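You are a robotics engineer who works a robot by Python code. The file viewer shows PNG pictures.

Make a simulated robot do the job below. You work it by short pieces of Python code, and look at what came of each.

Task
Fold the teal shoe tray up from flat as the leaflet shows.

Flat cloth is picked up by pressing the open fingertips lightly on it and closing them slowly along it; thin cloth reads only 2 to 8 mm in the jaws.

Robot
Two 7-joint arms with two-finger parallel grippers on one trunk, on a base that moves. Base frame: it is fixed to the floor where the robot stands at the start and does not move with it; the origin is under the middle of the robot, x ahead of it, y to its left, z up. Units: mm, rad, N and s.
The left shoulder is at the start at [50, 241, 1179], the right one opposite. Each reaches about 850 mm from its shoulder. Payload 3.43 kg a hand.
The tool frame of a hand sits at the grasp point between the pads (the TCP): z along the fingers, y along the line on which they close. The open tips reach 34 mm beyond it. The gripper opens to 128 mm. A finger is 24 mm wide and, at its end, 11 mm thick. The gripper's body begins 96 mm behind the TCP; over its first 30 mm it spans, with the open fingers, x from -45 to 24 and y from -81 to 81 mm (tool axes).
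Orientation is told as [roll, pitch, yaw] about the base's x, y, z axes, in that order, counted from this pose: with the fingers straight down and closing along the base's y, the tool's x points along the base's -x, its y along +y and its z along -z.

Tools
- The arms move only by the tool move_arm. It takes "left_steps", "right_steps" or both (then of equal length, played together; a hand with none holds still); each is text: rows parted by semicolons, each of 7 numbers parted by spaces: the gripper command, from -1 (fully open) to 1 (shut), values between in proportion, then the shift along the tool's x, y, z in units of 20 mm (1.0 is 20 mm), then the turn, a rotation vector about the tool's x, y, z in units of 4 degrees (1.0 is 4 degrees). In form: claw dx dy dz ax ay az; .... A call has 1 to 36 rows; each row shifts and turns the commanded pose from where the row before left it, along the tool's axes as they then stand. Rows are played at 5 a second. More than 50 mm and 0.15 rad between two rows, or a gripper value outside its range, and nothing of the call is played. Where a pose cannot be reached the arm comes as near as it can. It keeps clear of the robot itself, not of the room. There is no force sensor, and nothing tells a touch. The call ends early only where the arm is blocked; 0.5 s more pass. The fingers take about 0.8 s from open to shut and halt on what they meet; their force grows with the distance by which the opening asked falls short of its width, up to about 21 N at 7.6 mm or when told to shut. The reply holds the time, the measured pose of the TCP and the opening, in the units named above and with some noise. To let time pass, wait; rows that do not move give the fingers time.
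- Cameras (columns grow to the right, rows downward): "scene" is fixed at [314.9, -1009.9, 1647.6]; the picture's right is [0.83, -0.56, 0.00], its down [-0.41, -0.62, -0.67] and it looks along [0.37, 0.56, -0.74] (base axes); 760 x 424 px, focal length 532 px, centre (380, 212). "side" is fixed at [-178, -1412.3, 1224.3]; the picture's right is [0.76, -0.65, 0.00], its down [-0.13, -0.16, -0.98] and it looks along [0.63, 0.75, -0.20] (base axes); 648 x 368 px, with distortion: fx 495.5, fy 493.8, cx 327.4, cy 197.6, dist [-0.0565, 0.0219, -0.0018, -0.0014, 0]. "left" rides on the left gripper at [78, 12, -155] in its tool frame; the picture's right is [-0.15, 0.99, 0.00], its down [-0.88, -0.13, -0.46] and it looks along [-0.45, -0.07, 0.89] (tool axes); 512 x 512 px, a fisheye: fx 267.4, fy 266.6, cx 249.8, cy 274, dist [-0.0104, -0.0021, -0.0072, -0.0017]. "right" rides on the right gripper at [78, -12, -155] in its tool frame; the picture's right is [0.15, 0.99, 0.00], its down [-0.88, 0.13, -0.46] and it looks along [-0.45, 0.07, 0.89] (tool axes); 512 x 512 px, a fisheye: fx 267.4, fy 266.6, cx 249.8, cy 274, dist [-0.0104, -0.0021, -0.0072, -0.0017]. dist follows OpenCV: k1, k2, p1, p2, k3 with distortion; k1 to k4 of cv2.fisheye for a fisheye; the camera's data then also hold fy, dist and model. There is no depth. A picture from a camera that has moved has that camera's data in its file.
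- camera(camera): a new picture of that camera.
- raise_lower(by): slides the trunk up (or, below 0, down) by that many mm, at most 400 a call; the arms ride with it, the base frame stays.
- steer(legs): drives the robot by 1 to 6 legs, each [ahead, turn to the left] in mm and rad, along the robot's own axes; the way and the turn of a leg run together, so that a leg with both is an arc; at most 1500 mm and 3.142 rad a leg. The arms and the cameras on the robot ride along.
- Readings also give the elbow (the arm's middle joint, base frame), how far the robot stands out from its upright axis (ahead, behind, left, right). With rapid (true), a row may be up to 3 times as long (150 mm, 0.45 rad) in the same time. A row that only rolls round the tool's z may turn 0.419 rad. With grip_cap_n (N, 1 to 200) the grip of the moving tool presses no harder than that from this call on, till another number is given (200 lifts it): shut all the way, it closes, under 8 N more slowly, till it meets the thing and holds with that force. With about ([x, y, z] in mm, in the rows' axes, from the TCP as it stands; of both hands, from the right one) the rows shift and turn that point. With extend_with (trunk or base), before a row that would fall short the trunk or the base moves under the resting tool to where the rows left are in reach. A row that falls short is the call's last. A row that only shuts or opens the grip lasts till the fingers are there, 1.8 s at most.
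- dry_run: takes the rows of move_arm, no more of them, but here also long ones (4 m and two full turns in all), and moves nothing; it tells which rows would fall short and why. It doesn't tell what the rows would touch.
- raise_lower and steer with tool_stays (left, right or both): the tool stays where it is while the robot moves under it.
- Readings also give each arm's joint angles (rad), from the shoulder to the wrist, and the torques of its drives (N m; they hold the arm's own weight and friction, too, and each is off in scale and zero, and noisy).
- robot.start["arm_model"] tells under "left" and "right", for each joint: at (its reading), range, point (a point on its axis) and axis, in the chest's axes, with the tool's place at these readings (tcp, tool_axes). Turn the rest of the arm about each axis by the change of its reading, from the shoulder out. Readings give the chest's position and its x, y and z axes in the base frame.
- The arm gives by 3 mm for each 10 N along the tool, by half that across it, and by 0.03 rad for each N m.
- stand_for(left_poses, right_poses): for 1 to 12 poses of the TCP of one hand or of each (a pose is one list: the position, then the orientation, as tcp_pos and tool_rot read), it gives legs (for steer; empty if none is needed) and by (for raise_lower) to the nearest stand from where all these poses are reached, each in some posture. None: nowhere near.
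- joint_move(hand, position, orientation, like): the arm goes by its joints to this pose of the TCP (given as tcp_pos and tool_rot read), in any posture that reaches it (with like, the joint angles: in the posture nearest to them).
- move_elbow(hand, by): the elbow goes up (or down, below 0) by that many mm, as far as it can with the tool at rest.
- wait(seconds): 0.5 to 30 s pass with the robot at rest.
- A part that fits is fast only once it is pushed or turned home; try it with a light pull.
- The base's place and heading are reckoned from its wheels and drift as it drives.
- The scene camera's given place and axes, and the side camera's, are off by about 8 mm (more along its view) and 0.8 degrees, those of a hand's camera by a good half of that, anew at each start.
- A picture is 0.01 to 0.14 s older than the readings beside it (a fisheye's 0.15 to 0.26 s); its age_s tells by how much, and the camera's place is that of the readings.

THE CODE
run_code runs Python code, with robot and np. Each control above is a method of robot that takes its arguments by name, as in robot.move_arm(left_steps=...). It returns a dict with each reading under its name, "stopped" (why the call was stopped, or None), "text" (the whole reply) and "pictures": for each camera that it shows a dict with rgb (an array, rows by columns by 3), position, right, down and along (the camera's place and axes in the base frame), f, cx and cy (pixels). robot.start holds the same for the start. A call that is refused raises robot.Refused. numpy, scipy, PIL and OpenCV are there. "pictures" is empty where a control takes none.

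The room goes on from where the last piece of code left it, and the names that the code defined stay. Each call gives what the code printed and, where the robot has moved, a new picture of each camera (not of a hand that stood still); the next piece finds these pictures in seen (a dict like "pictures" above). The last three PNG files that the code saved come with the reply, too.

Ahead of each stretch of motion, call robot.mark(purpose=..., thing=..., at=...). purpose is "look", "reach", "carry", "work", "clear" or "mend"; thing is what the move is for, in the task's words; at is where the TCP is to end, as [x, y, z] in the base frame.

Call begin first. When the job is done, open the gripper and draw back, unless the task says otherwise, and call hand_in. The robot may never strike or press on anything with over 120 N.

Request:
begin()

```text
The code runs in /workdir/runs/start0.
time: 0.0
left_tcp_pos: [436.9, 52.1, 1088.8]
left_tool_rot: [0.001, 0.0, 0.002]
left_finger_gap: 127.9
left_joint angles: [1.97, 0.351, -1.621, 1.592, -1.194, 1.649, -1.894]
left_joint torques: [12.75, 0.3, 5.73, -2.31, 0.07, -0.04, 0.03]
left_elbow: [324.3, 325.3, 1293.3]
right_tcp_pos: [370.6, -357.3, 1071.9]
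right_tool_rot: [-0.001, -0.002, -0.002]
right_finger_gap: 128.3
right_joint angles: [-0.278, 2.08, 0.442, 1.991, -1.075, 1.48, -2.559]
right_joint torques: [7.47, 7.62, 5.53, -2.83, 0.08, 0.13, -0.04]
right_elbow: [110.8, -510.1, 1329.1]
trunk travel left (down, up): [-350.0, 51.0]
robot x, y, heading: [1.2, -1.1, -0.001]
stands out: [483.0, 280.0, 387.0, 581.0]
chest position: [0.2, 0.5, 1179.5]
chest axes: [[1.0, 0.0, 0.0], [0.0, 1.0, 0.0], [0.0, 0.0, 1.0]]
at 0 s; pictures: scene, right, left, side
```

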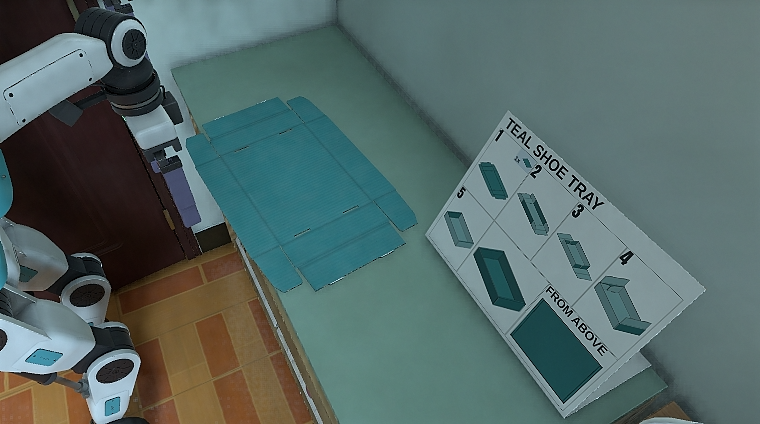

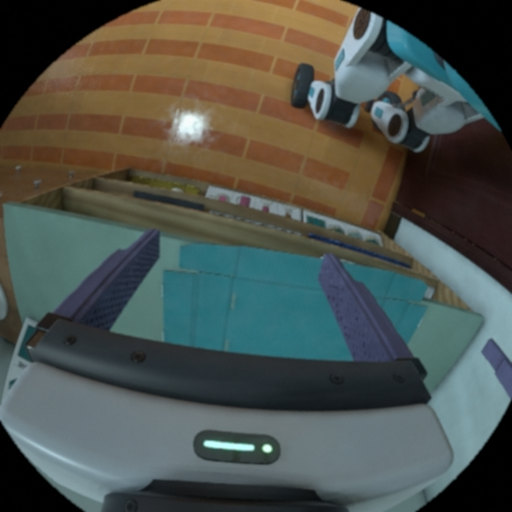

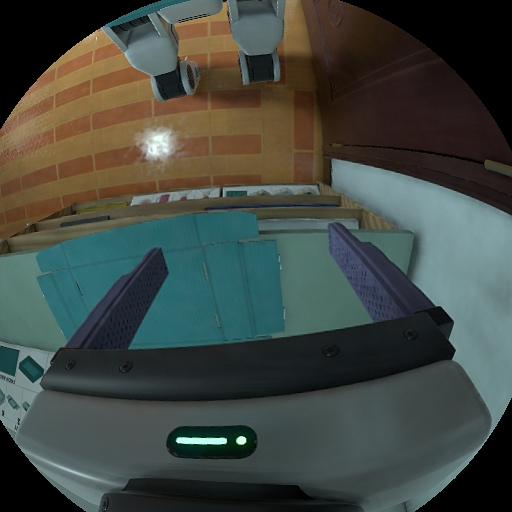

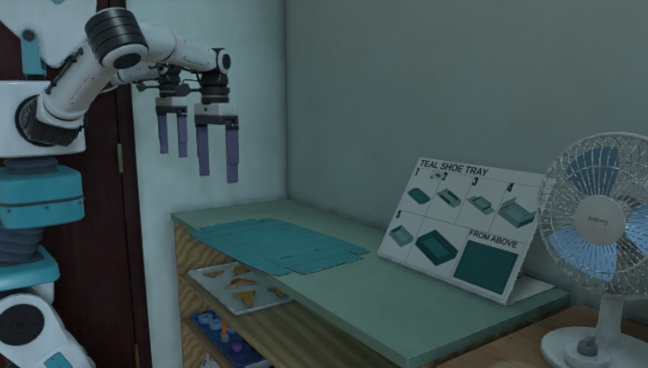

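```python
import cv2
from PIL import Image
S=robot.start
print(S.keys())
P=S['pictures']
for k,v in P.items():
    print(k,{kk:(vv if kk!='rgb' else vv.shape) for kk,vv in v.items()})
print(S['arm_model'])
def crop(img,box,s,name):
    im=Image.fromarray(img).crop(box); im=im.resize((int(im.width*s),int(im.height*s)),Image.LANCZOS); im.save(name)
crop(P['scene']['rgb'],(420,100,720,424),4,'a.png')
crop(P['scene']['rgb'],(170,80,440,310),5,'b.png')
crop(P['side']['rgb'],(360,140,570,320),5,'c.png')
```

```text
dict_keys(['stopped', 'text', 'time', 'left_tcp_pos', 'left_tool_rot', 'left_finger_gap', 'left_joint angles', 'left_joint torques', 'left_elbow', 'right_tcp_pos', 'right_tool_rot', 'right_finger_gap', 'right_joint angles', 'right_joint torques', 'right_elbow', 'trunk travel left (down, up)', 'robot x, y, heading', 'stands out', 'chest position', 'chest axes', 'pictures', 'arm_model'])
scene {'position': array([  314.9, -1009.9,  1647.6]), 'right': array([ 0.8315, -0.5556,  0.    ]), 'down': array([-0.4136, -0.6189, -0.6677]), 'along': array([ 0.371 ,  0.5552, -0.7444]), 'f': 531.8, 'cx': 380.0, 'cy': 212.0, 'age_s': 0.084, 'rgb': (424, 760, 3)}
right {'position': array([ 293.6, -369.9, 1228.4]), 'right': array([-0.1462,  0.9893,  0.0014]), 'down': array([0.8808, 0.1296, 0.4555]), 'along': array([ 0.4505,  0.0679, -0.8902]), 'f': 267.4, 'cx': 249.8, 'cy': 274.0, 'fy': 266.6, 'dist': array([-0.0104, -0.0021, -0.0072, -0.0017]), 'model': 'fisheye', 'age_s': 0.204, 'rgb': (512, 512, 3)}
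left {'position': array([ 360.8,   62.6, 1243.3]), 'right': array([ 0.1452,  0.9895, -0.001 ]), 'down': array([ 0.8797, -0.1285,  0.4579]), 'along': array([ 0.4529, -0.0674, -0.889 ]), 'f': 267.4, 'cx': 249.8, 'cy': 274.0, 'fy': 266.6, 'dist': array([-0.0104, -0.0021, -0.0072, -0.0017]), 'model': 'fisheye', 'age_s': 0.209, 'rgb': (512, 512, 3)}
side {'position': array([ -178. , -1412.3,  1224.3]), 'right': array([ 0.7618, -0.6478,  0.    ]), 'down': array([-0.132 , -0.1552, -0.979 ]), 'along': array([ 0.6342,  0.7458, -0.2037]), 'f': 495.5, 'cx': 327.4, 'cy': 197.6, 'fy': 493.8, 'dist': array([-0.0565,  0.0219, -0.0018, -0.0014,  0.    ]), 'model': 'radial', 'age_s': 0.084, 'rgb': (368, 648, 3)}
{'left': {'at': [1.96995, 0.35099, -1.62211, 1.59261, -1.19433, 1.64864, -1.89316], 'range': [[-1.15192, 2.96706], [-0.40143, 2.56563], [-2.56563, 2.56563], [0.03491, 2.51327], [-2.86234, 2.86234], [-2.00713, 2.00713], [-3.00197, 3.00197]], 'point': [[50.0, 176.7, 0.0], [50.0, 241.1, 0.0], [130.5, 273.1, 33.9], [324.9, 329.0, 114.9], [372.9, 244.7, 129.7], [437.6, 51.9, 145.7], [437.6, 51.9, 90.7]], 'axis': [[0.0, -1.0, 0.0], [-0.3886, 0.0, 0.9214], [-0.8652, -0.3438, -0.3649], [0.3719, 0.0481, -0.927], [-0.3173, 0.9451, -0.0783], [0.948, 0.3183, 0.0003], [-0.0004, 0.0004, 1.0]], 'slides': [False, False, False, False, False, False, False], 'tcp': [437.7, 51.8, -90.3], 'tool_axes': [[-1.0, -0.0016, -0.0004], [-0.0016, 1.0, -0.0004], [0.0004, -0.0004, -1.0]]}, 'right': {'at': [-0.27786, 2.08078, 0.44122, 1.99125, -1.07512, 1.47986, -2.55935], 'range': [[-1.15192, 2.96706], [-0.40143, 2.56563], [-2.56563, 2.56563], [0.03491, 2.51327], [-2.86234, 2.86234], [-2.00713, 2.00713], [-3.00197, 3.00197]], 'point': [[50.0, -176.8, 0.0], [50.0, -241.2, 0.0], [62.5, -322.3, 43.7], [110.9, -507.5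, 147.8], [201.2, -469.3, 148.5], [371.1, -357.8, 130.0], [371.1, -357.8, 75.0]], 'axis': [[0.0, -1.0, 0.0], [-0.9617, 0.0, 0.2743], [0.1339, -0.8727, 0.4695], [-0.1942, 0.4415, 0.876], [0.8325, 0.5466, -0.0909], [-0.5489, 0.8359, 0.0], [0.0, 0.0, -1.0]], 'slides': [False, False, False, False, False, False, False], 'tcp': [371.1, -357.8, -106.0], 'tool_axes': [[-1.0, 0.0012, 0.0], [0.0012, 1.0, 0.0], [0.0, 0.0, -1.0]]}}
at 0 s; pictures: a.png, b.png, c.png
```

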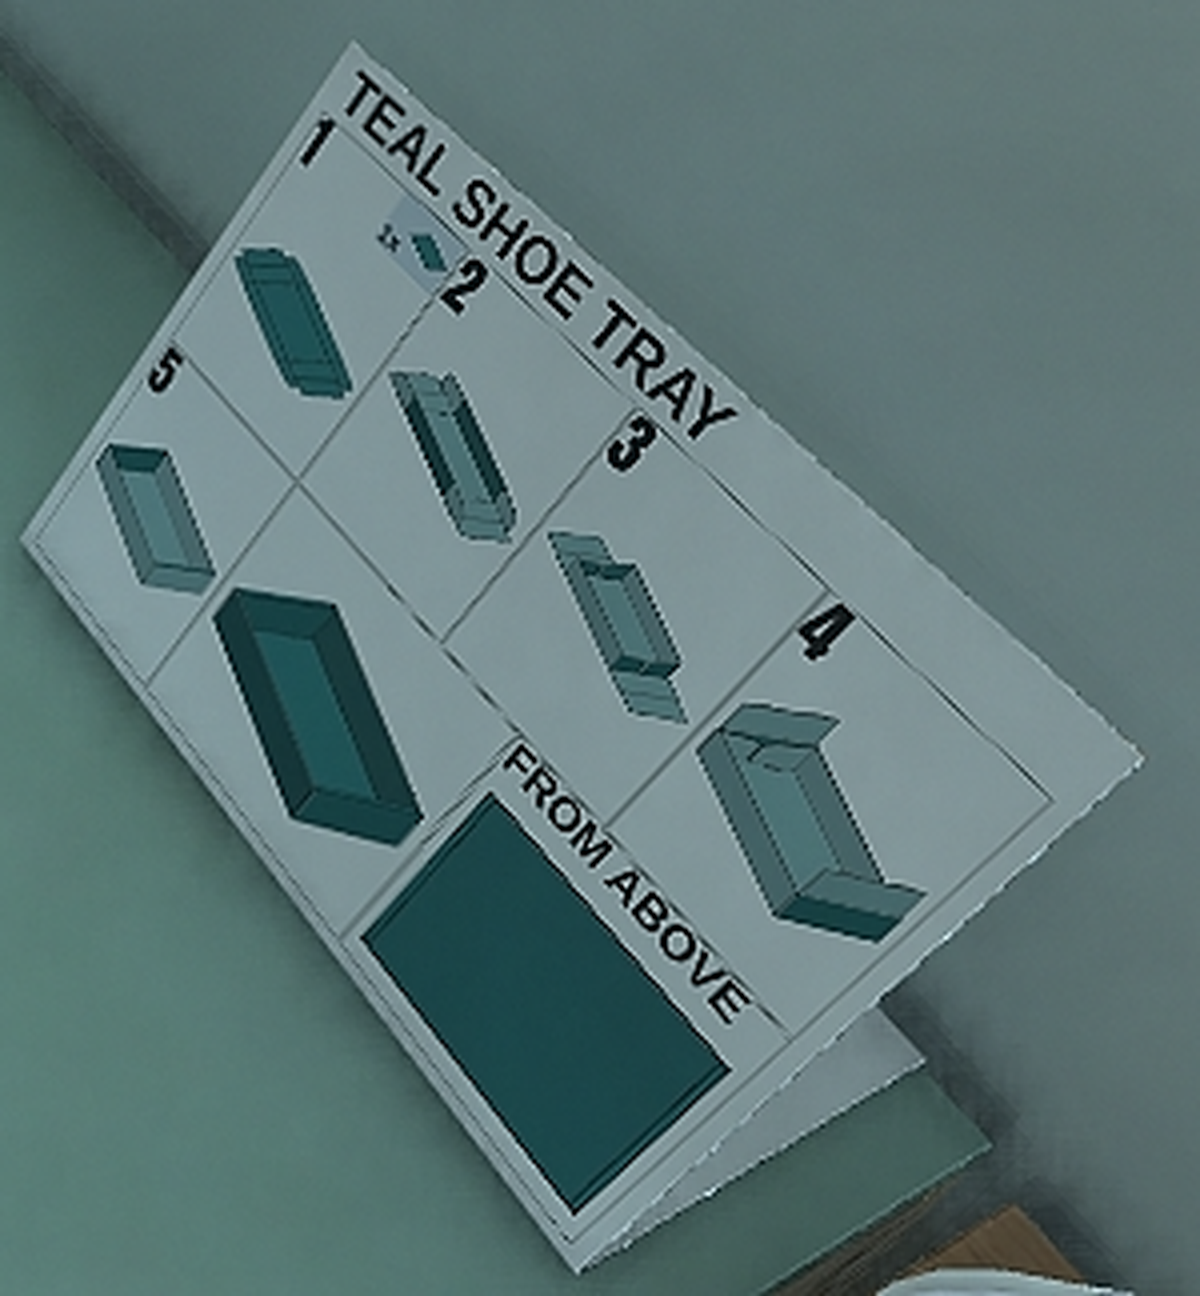

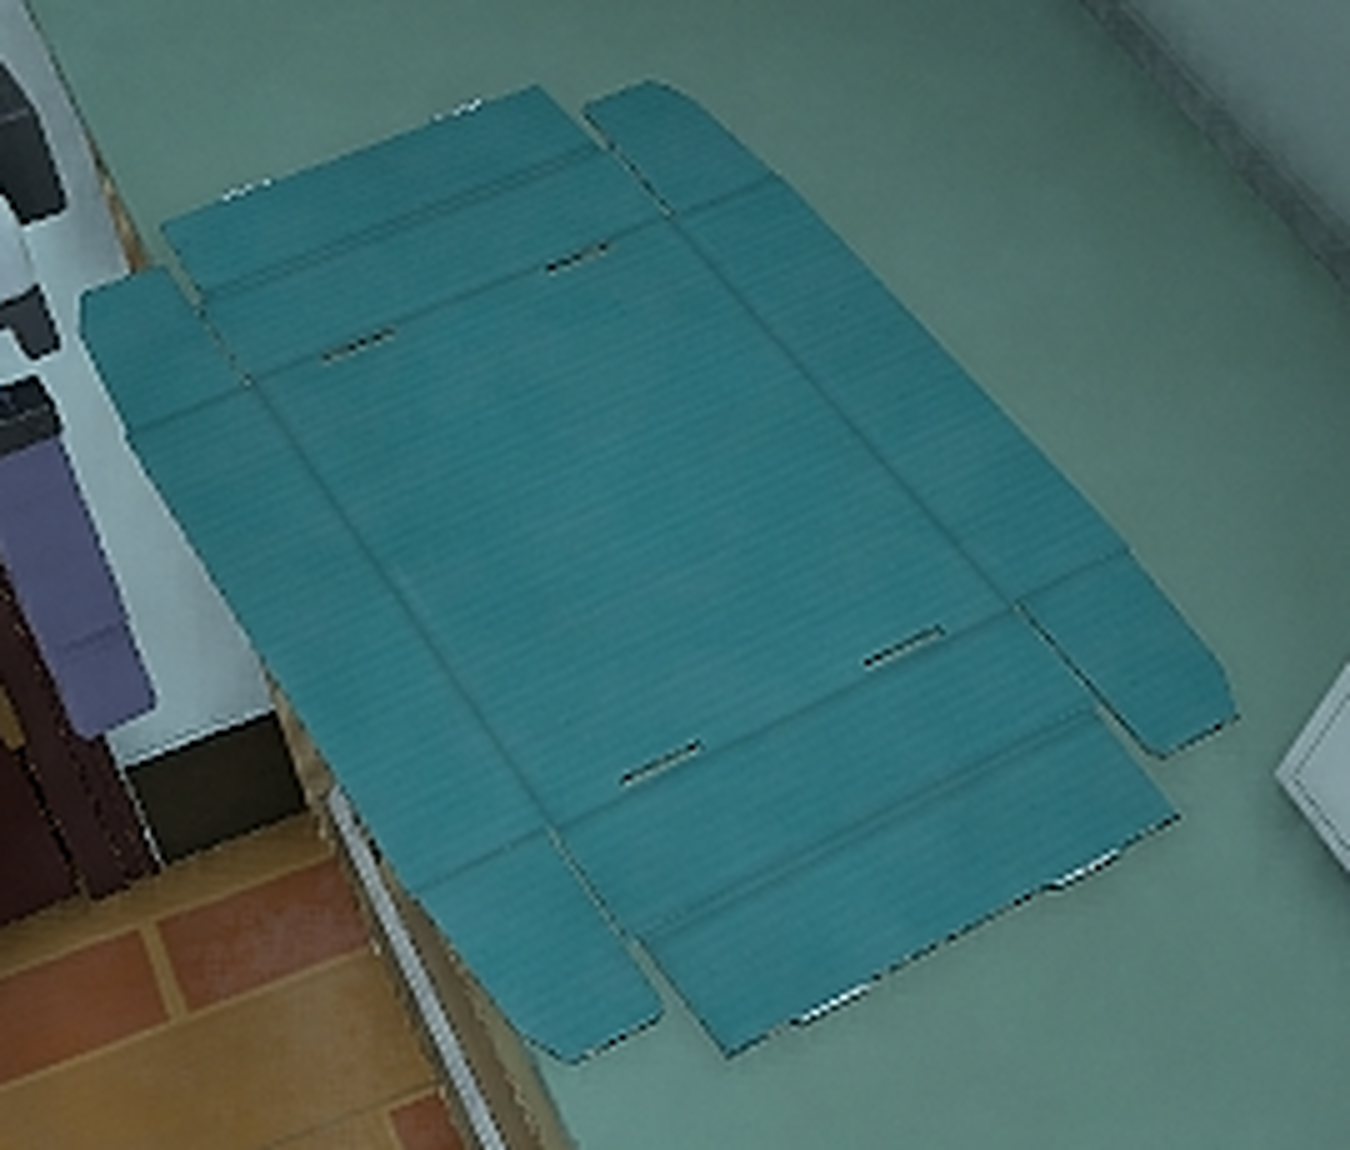

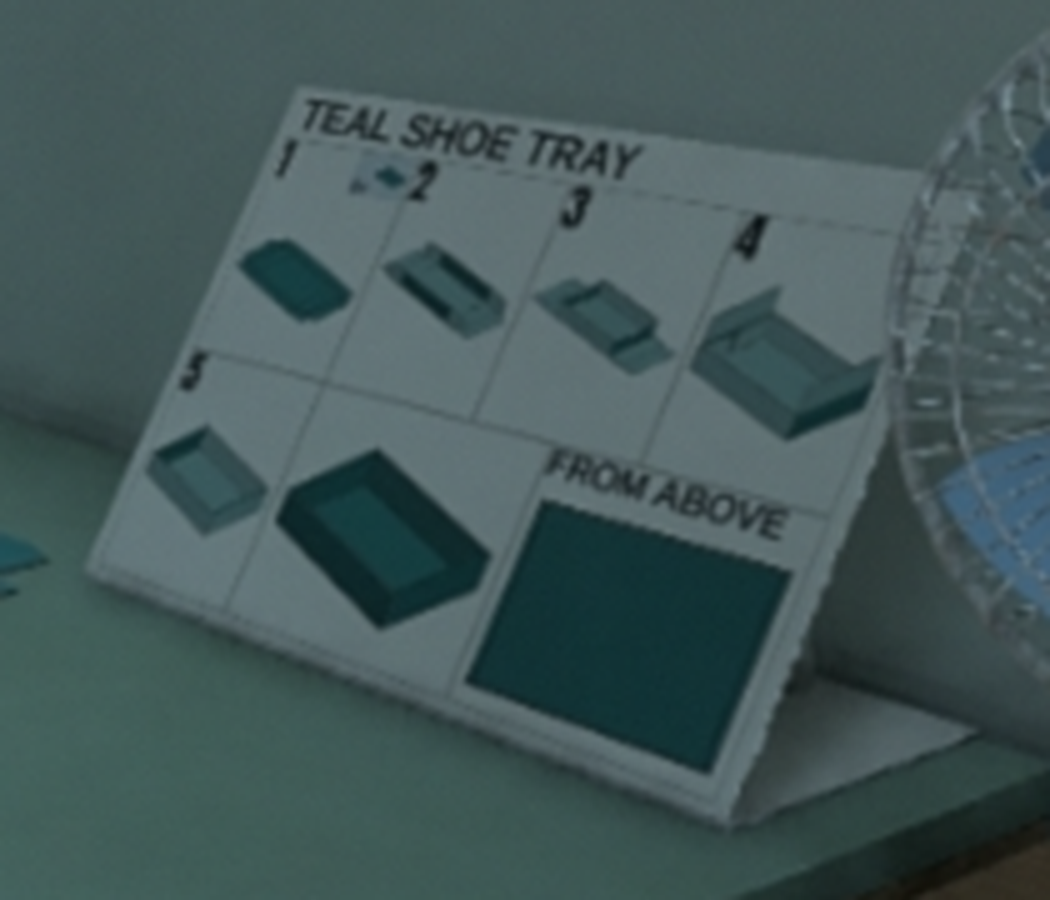

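```python
def avgcam(name,n=6):
    ims=[]
    for i in range(n):
        r=robot.camera(camera=name); p=r['pictures'][name]; ims.append(p['rgb'].astype(np.float32))
    q=dict(p); q['rgb']=np.clip(np.mean(ims,0),0,255).astype(np.uint8); q['rgbf']=np.mean(ims,0)
    return q
A={k:avgcam(k,8) for k in ['scene','side','left','right']}
def Rm(c): return np.array([c['right'],c['down'],c['along']],float)
def proj(c,X):
    X=np.atleast_2d(np.asarray(X,float))
    Y=(X-c['position'])@Rm(c).T
    fx=c['f'];fy=c.get('fy',fx)
    m=c.get('model')
    if m=='fisheye':
        r=np.hypot(Y[:,0],Y[:,1]); th=np.arctan2(r,Y[:,2]); k=c['dist']
        td=th*(1+k[0]*th**2+k[1]*th**4+k[2]*th**6+k[3]*th**8)
        s=td/np.maximum(r,1e-9); x=Y[:,0]*s;y=Y[:,1]*s
    else:
        x=Y[:,0]/Y[:,2];y=Y[:,1]/Y[:,2]
        if m=='radial':
            k1,k2,p1,p2,k3=c['dist'];r2=x*x+y*y;g=1+k1*r2+k2*r2**2+k3*r2**3
            x,y=x*g+2*p1*x*y+p2*(r2+2*x*x), y*g+p1*(r2+2*y*y)+2*p2*x*y
    return np.c_[fx*x+c['cx'],fy*y+c['cy']]
def ray(c,uv):
    uv=np.atleast_2d(np.asarray(uv,float))
    fx=c['f'];fy=c.get('fy',fx); m=c.get('model')
    x=(uv[:,0]-c['cx'])/fx;y=(uv[:,1]-c['cy'])/fy
    if m=='fisheye':
        td=np.hypot(x,y);th=td.copy();k=c['dist']
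        for i in range(30): th=td/(1+k[0]*th**2+k[1]*th**4+k[2]*th**6+k[3]*th**8)
        s=np.sin(th)/np.maximum(td,1e-9); D=np.c_[x*s,y*s,np.cos(th)]
    else:
        if m=='radial':
            K=np.array([[fx,0,c['cx']],[0,fy,c['cy']],[0,0,1]])
            p=cv2.undistortPoints(uv.reshape(-1,1,2),K,np.array(c['dist'])).reshape(-1,2);x,y=p.T
        D=np.c_[x,y,np.ones_like(x)]
    D=D@Rm(c); return D/np.linalg.norm(D,axis=1)[:,None]
def onz(c,uv,z):
    D=ray(c,uv);t=(z-c['position'][2])/D[:,2];return c['position']+D*t[:,None]
def tri(obs):
    M=np.zeros((3,3));b=np.zeros(3)
    for c,uv in obs:
        d=ray(c,uv)[0];Q=np.eye(3)-np.outer(d,d);M+=Q;b+=Q@c['position']
    X=np.linalg.solve(M,b)
    return X,[np.round(proj(c,X)[0]-uv,1) for c,uv in obs]
def gcrop(img,box,s,name,gain=1.0,step=20,pts=None):
    from PIL import ImageDraw
    im=np.clip(img.astype(np.float32)*gain,0,255).astype(np.uint8)
    im=Image.fromarray(im).crop(box); im=im.resize((int(im.width*s),int(im.height*s)),Image.BICUBIC)
    d=ImageDraw.Draw(im)
    if step:
      for u in range((box[0]//step+1)*step,box[2],step):
        X=(u-box[0]+.5)*s; d.line([X,0,X,8],fill='yellow'); d.text((X+2,8),str(u),fill='yellow')
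      for v in range((box[1]//step+1)*step,box[3],step):
        Y=(v-box[1]+.5)*s; d.line([0,Y,8,Y],fill='yellow'); d.text((10,Y-4),str(v),fill='yellow')
    if pts is not None:
        for u,v in pts:
            X=(u-box[0]+.5)*s;Y=(v-box[1]+.5)*s; d.ellipse([X-2,Y-2,X+2,Y+2],fill='red')
    im.save(name)
gcrop(A['left']['rgb'],(20,190,320,360),5,'a.png',1.6)
gcrop(A['right']['rgb'],(140,220,450,380),5,'b.png',1.4)
gcrop(A['side']['rgb'],(160,190,400,300),6,'c.png',1.8)
```

```text
at 0 s; pictures: a.png, b.png, c.png
```

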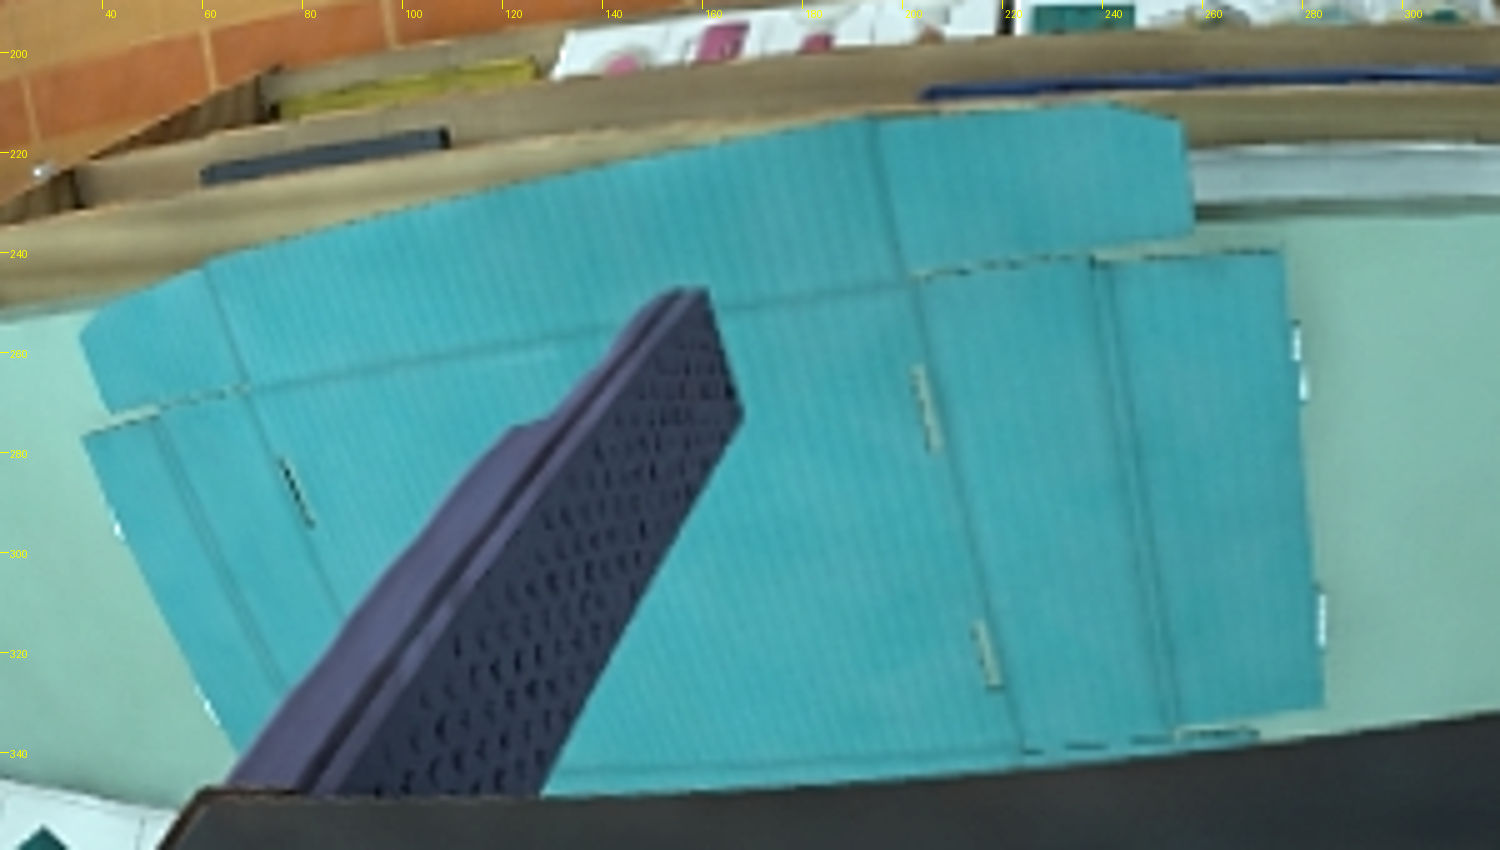

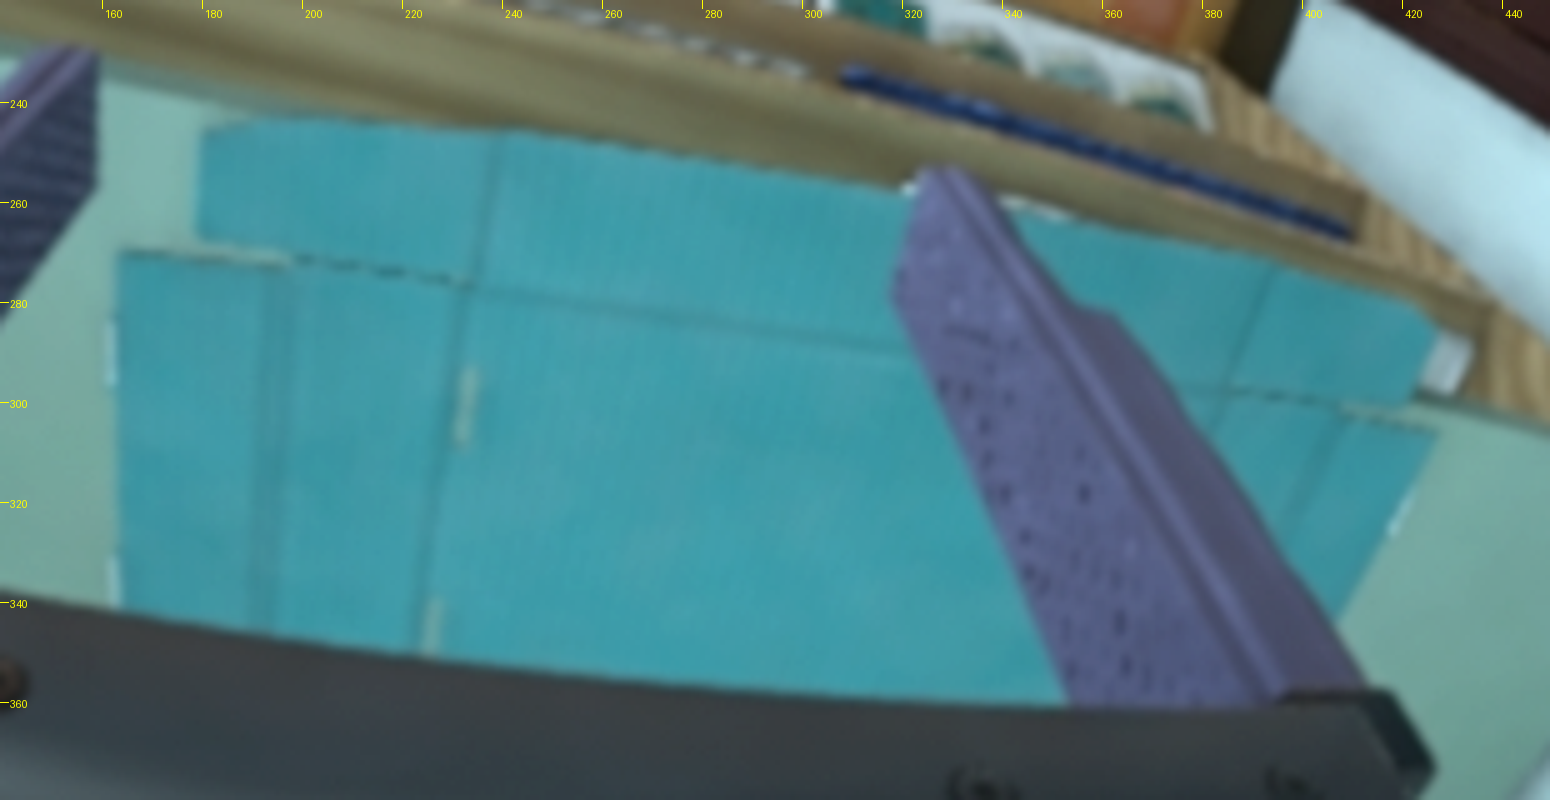

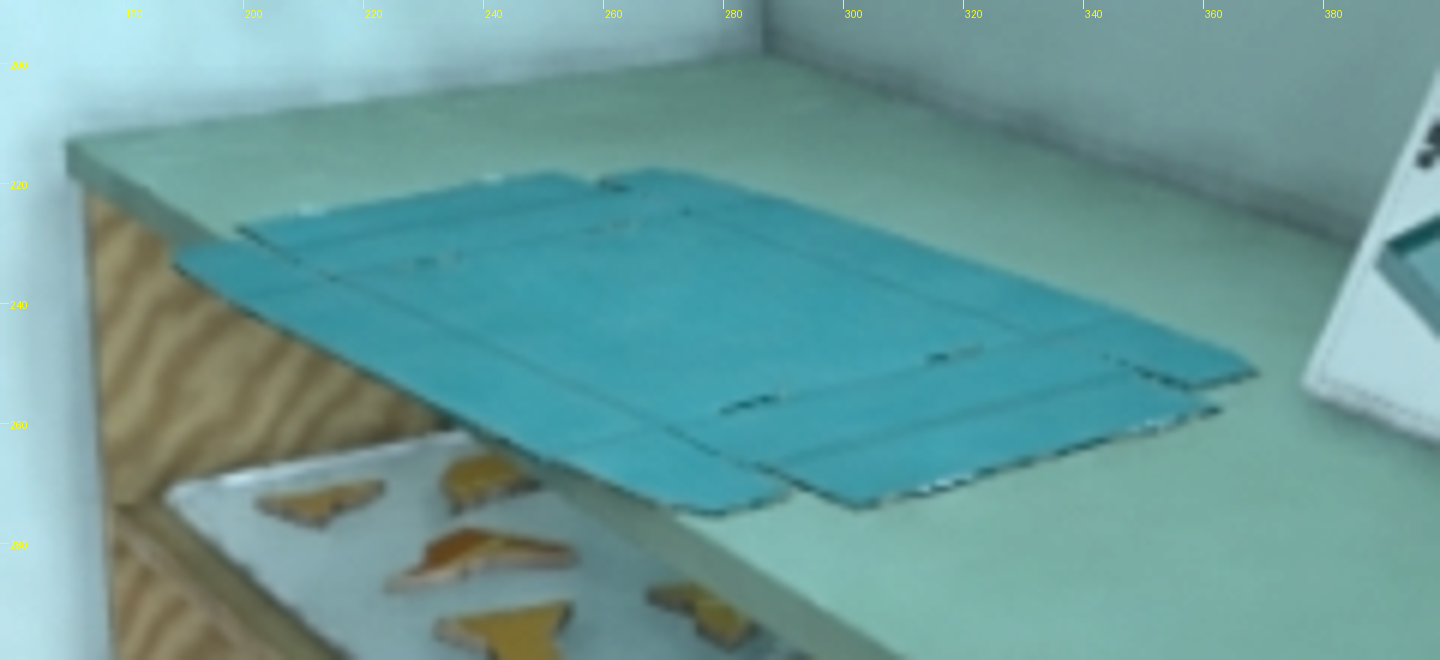

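```python
L=lambda x,y:(20+x/5-.5,190+y/5-.5)
Rr=lambda x,y:(140+x/5-.5,220+y/5-.5)
Sd=lambda x,y:(160+x/6-.5,190+y/6-.5)
Sc=lambda x,y:(170+x/5-.5,80+y/5-.5)
OB={
'NL':dict(left=L(908,283),scene=Sc(250,382),right=Rr(1228,388),side=Sd(335,278)),
'NR':dict(left=L(245,388),scene=Sc(550,828),right=Rr(468,287),side=Sd(668,428)),
'FL':dict(left=L(1023,750),scene=Sc(672,213),side=Sd(688,211)),
'FR':dict(scene=Sc(1015,603),side=Sd(1040,335)),
'wNL':dict(left=L(870,116),scene=Sc(128,435),right=Rr(1275,266)),
'wNR':dict(left=L(203,267),scene=Sc(412,892),right=Rr(497,130),side=Sd(545,458)),
'iNL':dict(left=L(1283,251),scene=Sc(161,226),right=Rr(1440,430),side=Sd(238,227)),
'iNR':dict(left=L(82,435),scene=Sc(729,1055),right=Rr(118,252),side=Sd(858,506)),
'iFL':dict(left=L(1324,706),scene=Sc(538,86),side=Sd(555,173)),
'iFR':dict(scene=Sc(1178,817),side=Sd(1220,408)),
'eNL':dict(left=L(1195,232),scene=Sc(163,265),right=Rr(1412,400)),
'eNR':dict(left=L(111,413),scene=Sc(662,1015),right=Rr(197,238),side=Sd(792,493)),
'sNL':dict(left=L(927,409),scene=Sc(358,346),side=Sd(430,263)),
'sFL':dict(left=L(987,655),scene=Sc(580,257)),
'sNR':dict(left=L(297,493),scene=Sc(661,764),right=Rr(466,406),side=Sd(752,405)),
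}
for k,o in OB.items():
    X,res=tri([(A[c],uv) for c,uv in o.items()]); print(k,X.round(1),dict(zip(o,res)))
    if 'left' in o and 'right' in o: print('    hands only',tri([(A[c],o[c]) for c in ['left','right']]))
```

```text
NL [519.4 -46.1 802.1] {'left': array([1.7, 0.8]), 'scene': array([3.8, 6.1]), 'right': array([ 2.5, -0.8]), 'side': array([-1. , -3.5])}
    hands only (array([520.53549235, -49.97981695, 799.87445018]), [array([-0.1,  1.3]), array([ 0.4, -1. ])])
NR [ 515.  -360.4  803.1] {'left': array([0.7, 1.7]), 'scene': array([3.3, 6.5]), 'right': array([ 3.5, -1.5]), 'side': array([-1.4, -3.9])}
    hands only (array([ 515.95941341, -365.63131309,  800.36396395]), [array([-0.1,  1.8]), array([ 0.7, -2.1])])
FL [740.  -44.7 801.7] {'left': array([2.5, 0.6]), 'scene': array([2.6, 6.2]), 'side': array([-1.5, -3.6])}
FR [ 756.6 -329.3  780.6] {'scene': array([2.6, 0.7]), 'side': array([-2. , -0.4])}
wNL [456.7 -49.6 813.7] {'left': array([-1.5,  3. ]), 'scene': array([1.7, 3.1]), 'right': array([ 5. , -0.6])}
    hands only (array([460.04232362, -50.78954858, 799.93791784]), [array([-0.1,  2.9]), array([ 0.9, -2.3])])
wNR [ 455.3 -357.8  802.2] {'left': array([0.8, 0.7]), 'scene': array([3. , 6.5]), 'right': array([ 3.7, -0.8]), 'side': array([-0.8, -4.1])}
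    hands only (array([ 456.30858689, -363.34569434,  799.37684767]), [array([-0. ,  1.1]), array([ 0.4, -1.3])])
iNL [528.8  88.  800. ] {'left': array([2. , 1.3]), 'scene': array([4.2, 5.9]), 'right': array([ 1.9, -0.9]), 'side': array([-1.3, -3.2])}
    hands only (array([529.53427856,  84.42843189, 798.35356419]), [array([-0.1,  1.7]), array([ 0.4, -1.2])])
iNR [ 521.2 -490.9  801.3] {'left': array([0.5, 1.5]), 'scene': array([2.2, 6.3]), 'right': array([ 3.1, -1.2]), 'side': array([-1.2, -3.8])}
    hands only (array([ 521.61956431, -496.42951753,  799.03334457]), [array([-0.1,  1.5]), array([ 0.6, -1.9])])
iFL [734.   87.9 800.1] {'left': array([2.6, 0. ]), 'scene': array([3.3, 6. ]), 'side': array([-1.5, -3.6])}
iFR [ 746.7 -468.4  779.5] {'scene': array([2.8, 0.7]), 'side': array([-2.2, -0.4])}
eNL [512.   53.6 814.7] {'left': array([-0.7,  1.6]), 'scene': array([1. , 3.4]), 'right': array([3.5, 1.2])}
    hands only (array([515.72131175,  54.70963895, 801.08936596]), [array([-0. ,  0.9]), array([ 0.2, -0.6])])
eNR [ 511.  -460.4  801. ] {'left': array([0.3, 0.6]), 'scene': array([3.1, 5.5]), 'right': array([ 3.4, -1.3]), 'side': array([-0.9, -3.9])}
    hands only (array([ 513.26479227, -466.68514239,  797.7479943 ]), [array([-0.1,  1.1]), array([ 0.5, -1.4])])
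sNL [570.5 -48.5 801.9] {'left': array([2.6, 0.9]), 'scene': array([3. , 5.8]), 'side': array([-2. , -3.6])}
sFL [678.  -49.6 819.1] {'left': array([0.8, 2.7]), 'scene': array([-1.4,  1.9])}
sNR [ 567.1 -354.9  802.2] {'left': array([0.7, 0.6]), 'scene': array([2.8, 6.5]), 'right': array([ 3.5, -1. ]), 'side': array([-0.6, -4.2])}
    hands only (array([ 569.28773031, -360.70564521,  799.44156908]), [array([-0.1,  1.1]), array([ 0.4, -1.2])])
at 0 s; pictures: none, as the robot has not moved
```

```python
from scipy.spatial.transform import Rotation as Rot
R0=np.diag([-1.,1,-1])
def rot2R(rpy): return Rot.from_euler('xyz',rpy).as_matrix()@R0
def R2rot(R): return Rot.from_matrix(R@R0.T).as_euler('xyz')
def tips(pos,rot,gap):
    R=rot2R(rot); return np.array([np.array(pos)+R@np.array([sx*12,sy*(gap/2+t),34]) for sy in(-1,1) for sx in (-1,1) for t in (0,11)])
TL=tips(S['left_tcp_pos'],S['left_tool_rot'],128);TR=tips(S['right_tcp_pos'],S['right_tool_rot'],128)
def multi(items,name):
    ims=[Image.open(i) for i in items]; W=sum(i.width for i in ims);H=max(i.height for i in ims)
    o=Image.new('RGB',(W,H));x=0
    for i in ims:o.paste(i,(x,0));x+=i.width
    o.save(name)
gcrop(A['left']['rgb'],(130,230,190,300),10,'t1.png',1.8,10,proj(A['left'],TL))
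gcrop(A['left']['rgb'],(310,205,370,275),10,'t2.png',1.8,10,proj(A['left'],TL))
multi(['t1.png','t2.png'],'a.png')
gcrop(A['right']['rgb'],(120,215,180,285),10,'t1.png',1.6,10,proj(A['right'],TR))
gcrop(A['right']['rgb'],(300,235,360,305),10,'t2.png',1.6,10,proj(A['right'],TR))
multi(['t1.png','t2.png'],'b.png')
gcrop(A['scene']['rgb'],(150,150,220,240),8,'t1.png',1.6,10,proj(A['scene'],np.r_[TR,TL]))
gcrop(A['side']['rgb'],(150,120,250,200),9,'t2.png',1.8,10,proj(A['side'],np.r_[TR,TL]))
multi(['t1.png','t2.png'],'c.png')
print(proj(A['left'],TL).round(1),proj(A['right'],TR).round(1))
```

```text
[[175.5 275. ]
 [163.4 276.7]
 [167.8 248.2]
 [155.2 250.3]
 [333.3 254.1]
 [346.2 252.5]
 [332.5 225.3]
 [346.  223.9]] [[169.3 255.2]
 [156.4 253.5]
 [170.3 226.6]
 [156.8 225.2]
 [325.3 276. ]
 [337.3 277.7]
 [333.  249.5]
 [345.3 251.7]]
at 0 s; pictures: t1.png, t2.png, c.png
```

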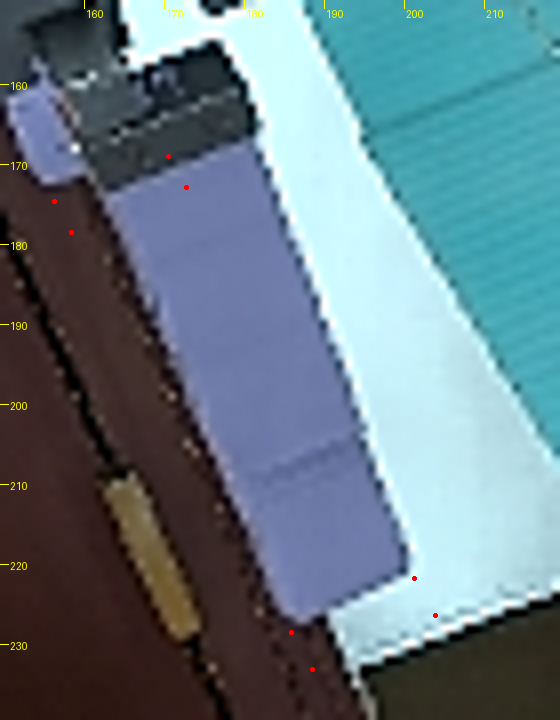

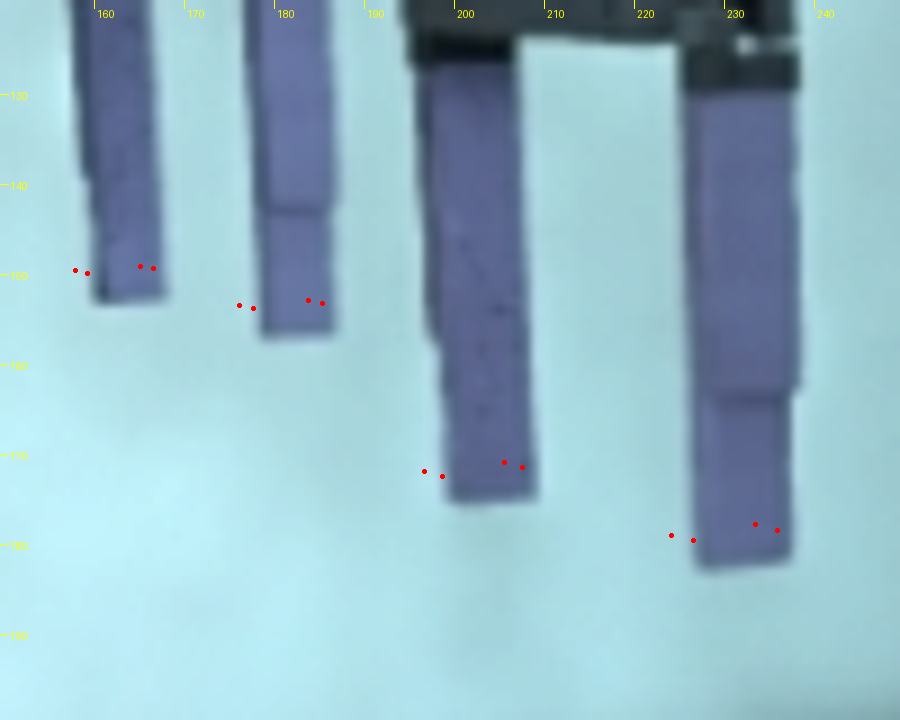

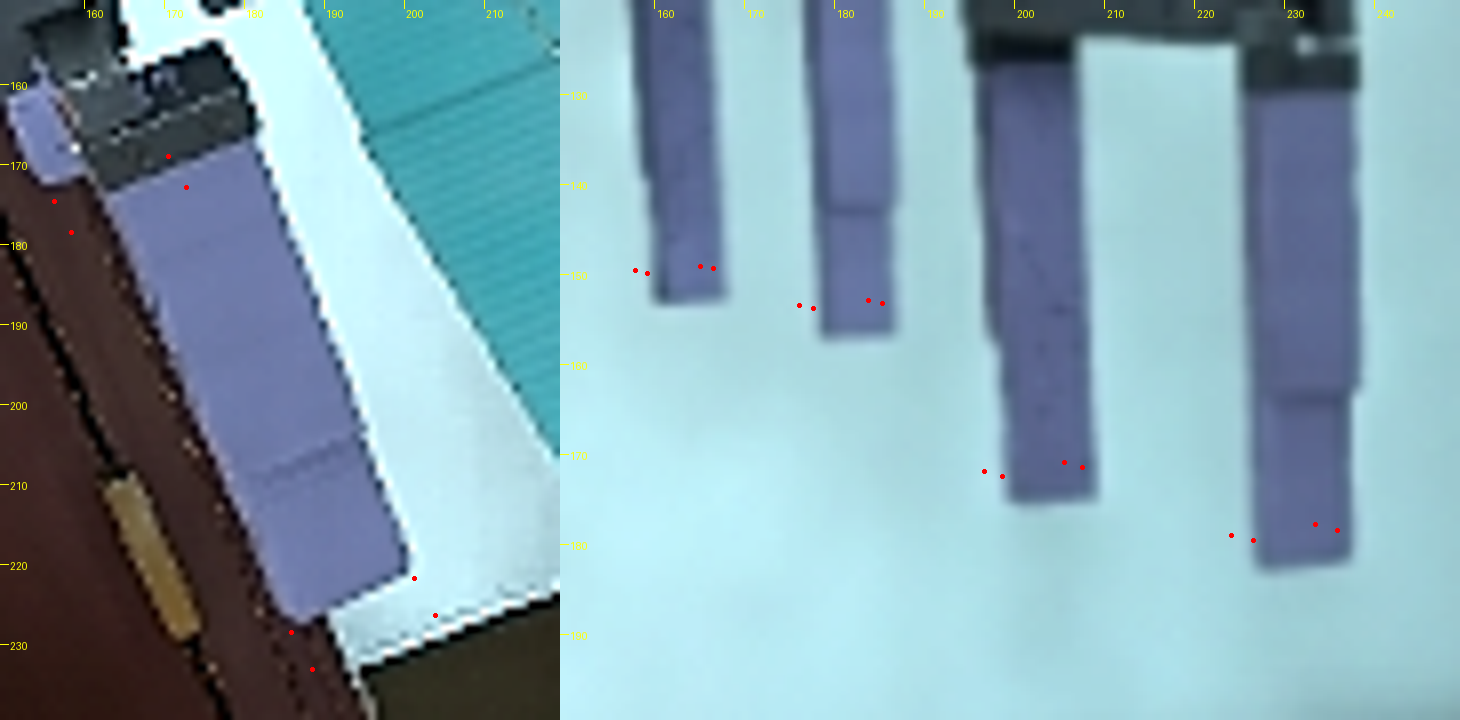

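View /workdir/runs/start0/a.png

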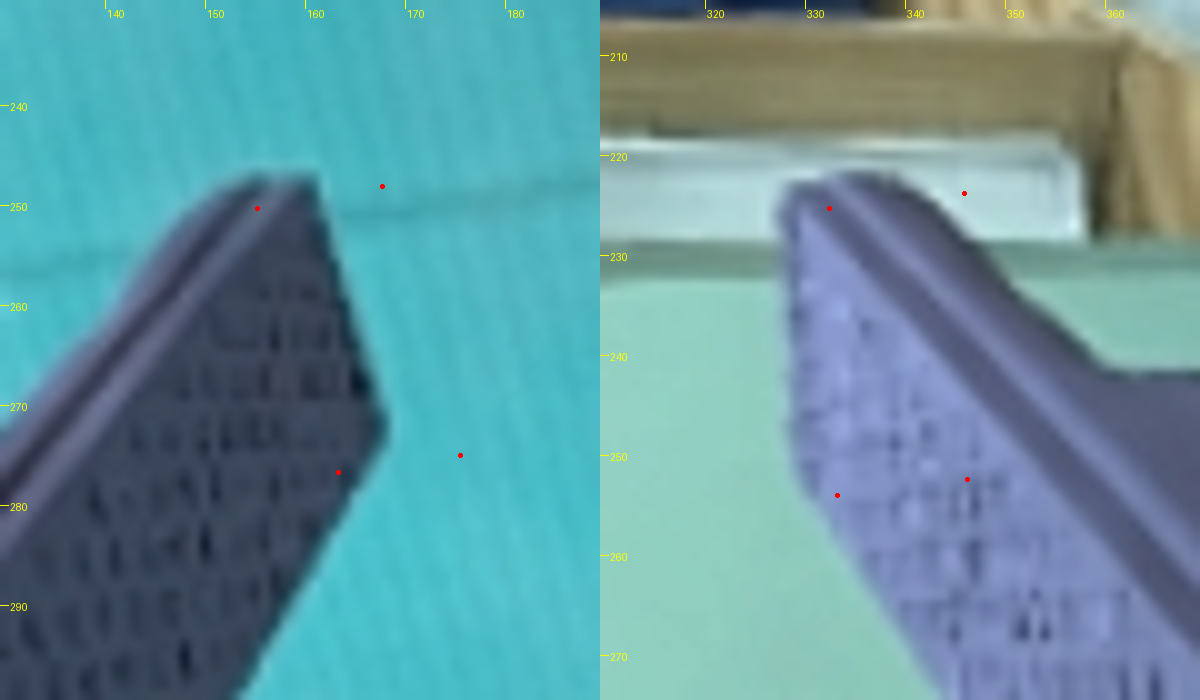

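View /workdir/runs/start0/b.png

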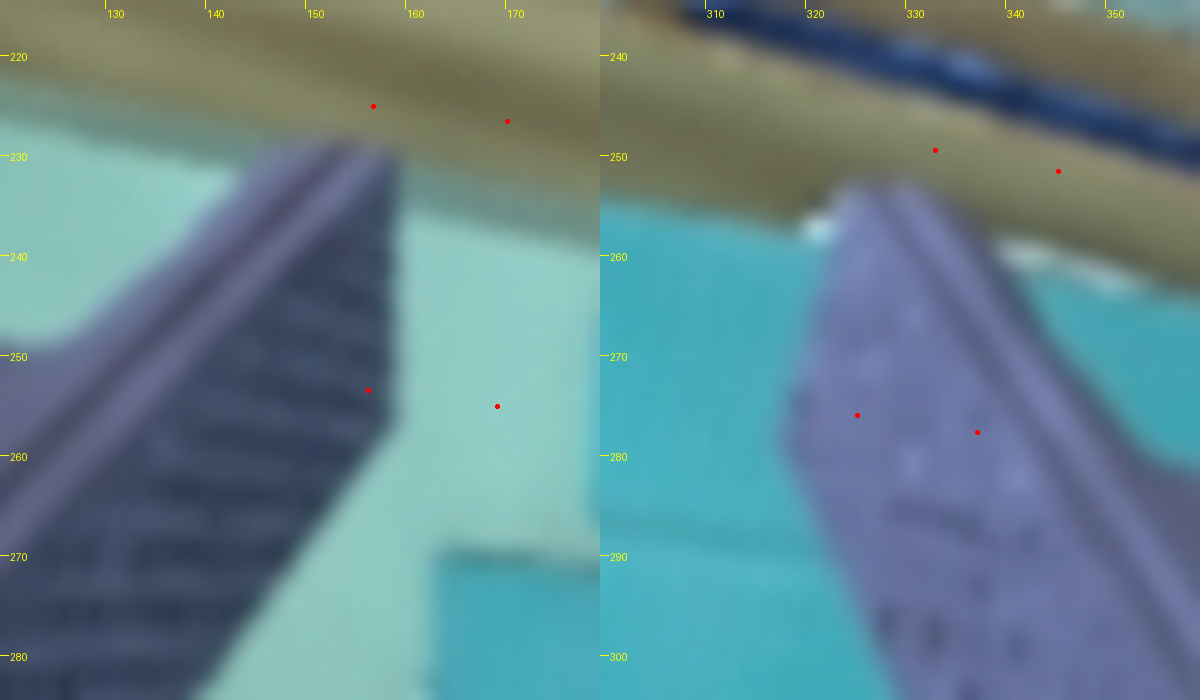

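```python
from scipy.optimize import least_squares
def tp(side,x,y,z=34): return np.array(S[side+'_tcp_pos'])+rot2R(S[side+'_tool_rot'])@np.array([x,y,z])
FIX=[('left',tp('left',11.3,-64),(161.0,246.8)),('left',tp('left',-11.3,-64),(168.4,272.7)),('left',tp('left',11.3,64),(327.3,223.0)),('left',tp('left',-11.3,64),(328.2,251.5)),
('right',tp('right',11.3,-64),(159.5,229.8)),('right',tp('right',-11.3,-64),(159.0,257.0)),('right',tp('right',11.3,64),(323.5,252.8)),('right',tp('right',-11.3,64),(317.2,278.8)),
('side',tp('right',12,-73),(226.9,183.0)),('side',tp('right',-12,-73),(237.4,181.8)),('side',tp('right',12,64),(199.8,175.3)),('side',tp('right',-12,64),(209.3,174.8)),
('side',tp('left',12,-73),(179.0,157.0)),('side',tp('left',-12,-73),(186.6,156.6)),('side',tp('left',12,64),(161.0,153.3)),('side',tp('left',-12,64),(168.0,152.7)),
('scene',tp('right',12,-73),(185.3,228.0)),('scene',tp('right',-12,-73),(201.2,220.7))]
def adj(c,p):
    q=dict(c); M=Rm(c); u,_,vt=np.linalg.svd(M); M=u@vt
    q['position']=np.array(c['position'])+M.T@p[:3]
    M2=Rot.from_rotvec(p[3:6]).as_matrix()@M
    q['right'],q['down'],q['along']=M2; return q
names=['scene','side','left','right']; keys=list(OB)
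def res(v):
    cams={n:adj(A[n],v[6*i:6*i+6]) for i,n in enumerate(names)}; z=v[24]; r=[]
    for j,k in enumerate(keys):
        X=np.r_[v[25+2*j:27+2*j],z]
        for c,uv in OB[k].items(): r+=list((proj(cams[c],X)[0]-uv)/0.5)
    for c,X,uv in FIX: r+=list((proj(cams[c],X)[0]-uv)/(0.8 if c!='scene' else 1.2))
    for i,n in enumerate(names):
        s=1 if i<2 else .55
        r+=list(v[6*i:6*i+3]/(np.array([6,6,10])*s))+list(v[6*i+3:6*i+6]/(0.011*s))
    return np.array(r)
v0=np.r_[np.zeros(24),800,np.concatenate([tri([(A[c],uv) for c,uv in OB[k].items()])[0][:2] for k in keys])]
sol=least_squares(res,v0,x_scale=np.r_[np.tile([1,1,1,.002,.002,.002],4),np.ones(len(v0)-24)],loss='soft_l1');v=sol.x
print(v[:24].reshape(4,6).round(4),v[24],np.sqrt(np.mean(sol.fun**2)))
cov=np.linalg.inv(sol.jac.T@sol.jac);print('sd',np.sqrt(np.diag(cov))[24:29])
for j,k in enumerate(keys):print(k,v[25+2*j:27+2*j].round(1))
CAL={n:v[6*i:6*i+6].copy() for i,n in enumerate(names)}
def cal(name,p): return adj(p,CAL[name])
AC={n:cal(n,A[n]) for n in names}
ZT=v[24]
def top(c,z,x0,x1,y0,y1,s,name,gain=1.5,grid=50):
    # picture: up = +x, right = -y
    ys=np.arange(y1,y0,-1/s);xs=np.arange(x1,x0,-1/s)
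    Y,X=np.meshgrid(ys,xs);uv=proj(c,np.c_[X.ravel(),Y.ravel(),np.full(X.size,z)]).astype(np.float32)
    im=cv2.remap(c['rgb'],uv[:,0].reshape(X.shape),uv[:,1].reshape(X.shape),cv2.INTER_CUBIC)
    im=np.clip(im*float(gain),0,255).astype(np.uint8)
    for y in range(int(np.ceil(y0/grid))*grid,int(y1),grid):
        u=int((y1-y)*s);cv2.line(im,(u,0),(u,10),(255,255,0));cv2.putText(im,str(y),(u+2,22),0,.4,(255,255,0))
        for x in range(int(np.ceil(x0/grid))*grid,int(x1),grid): cv2.circle(im,(u,int((x1-x)*s)),1,(255,0,0),-1)
    for x in range(int(np.ceil(x0/grid))*grid,int(x1),grid):
        w=int((x1-x)*s);cv2.line(im,(0,w),(10,w),(255,255,0));cv2.putText(im,str(x),(12,w+4),0,.4,(255,255,0))
    Image.fromarray(im).save(name)
top(AC['scene'],ZT,400,1020,-750,330,1.5,'a.png')
top(AC['left'],ZT,430,830,-530,150,2.2,'b.png')
```

```text
[[-5.1450e-01 -5.5000e-01  4.3283e+00  1.1900e-02 -4.5000e-03 -2.8000e-03]
 [-2.9250e-01 -1.5852e+00  2.0358e+00 -6.3000e-03  2.9000e-03  2.1000e-03]
 [ 5.7030e+00  1.4388e+00  2.9404e+00 -4.0000e-04  3.1000e-03  1.2000e-03]
 [ 7.7930e+00 -2.2702e+00  2.0266e+00  4.0000e-04 -1.2000e-03  1.0000e-04]] 800.9491341476827 0.6245671856812283
sd [1.58248656 1.31679014 1.05564131 1.48476549 1.19490309]
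NL [519.2 -44.3]
NR [ 515.6 -357.8]
FL [739.9 -45.7]
FR [ 736.3 -357.5]
wNL [459.  -45.6]
wNR [ 455.5 -355.4]
iNL [527.7  88.1]
iNR [ 521.5 -488.7]
iFL [732.9  85.7]
iFR [ 726.4 -491.8]
eNL [516.  59.]
eNR [ 511.  -458.2]
sNL [570.9 -49. ]
sFL [686.5 -50.2]
sNR [ 567.5 -352.5]
at 0 s; pictures: a.png, b.png
```

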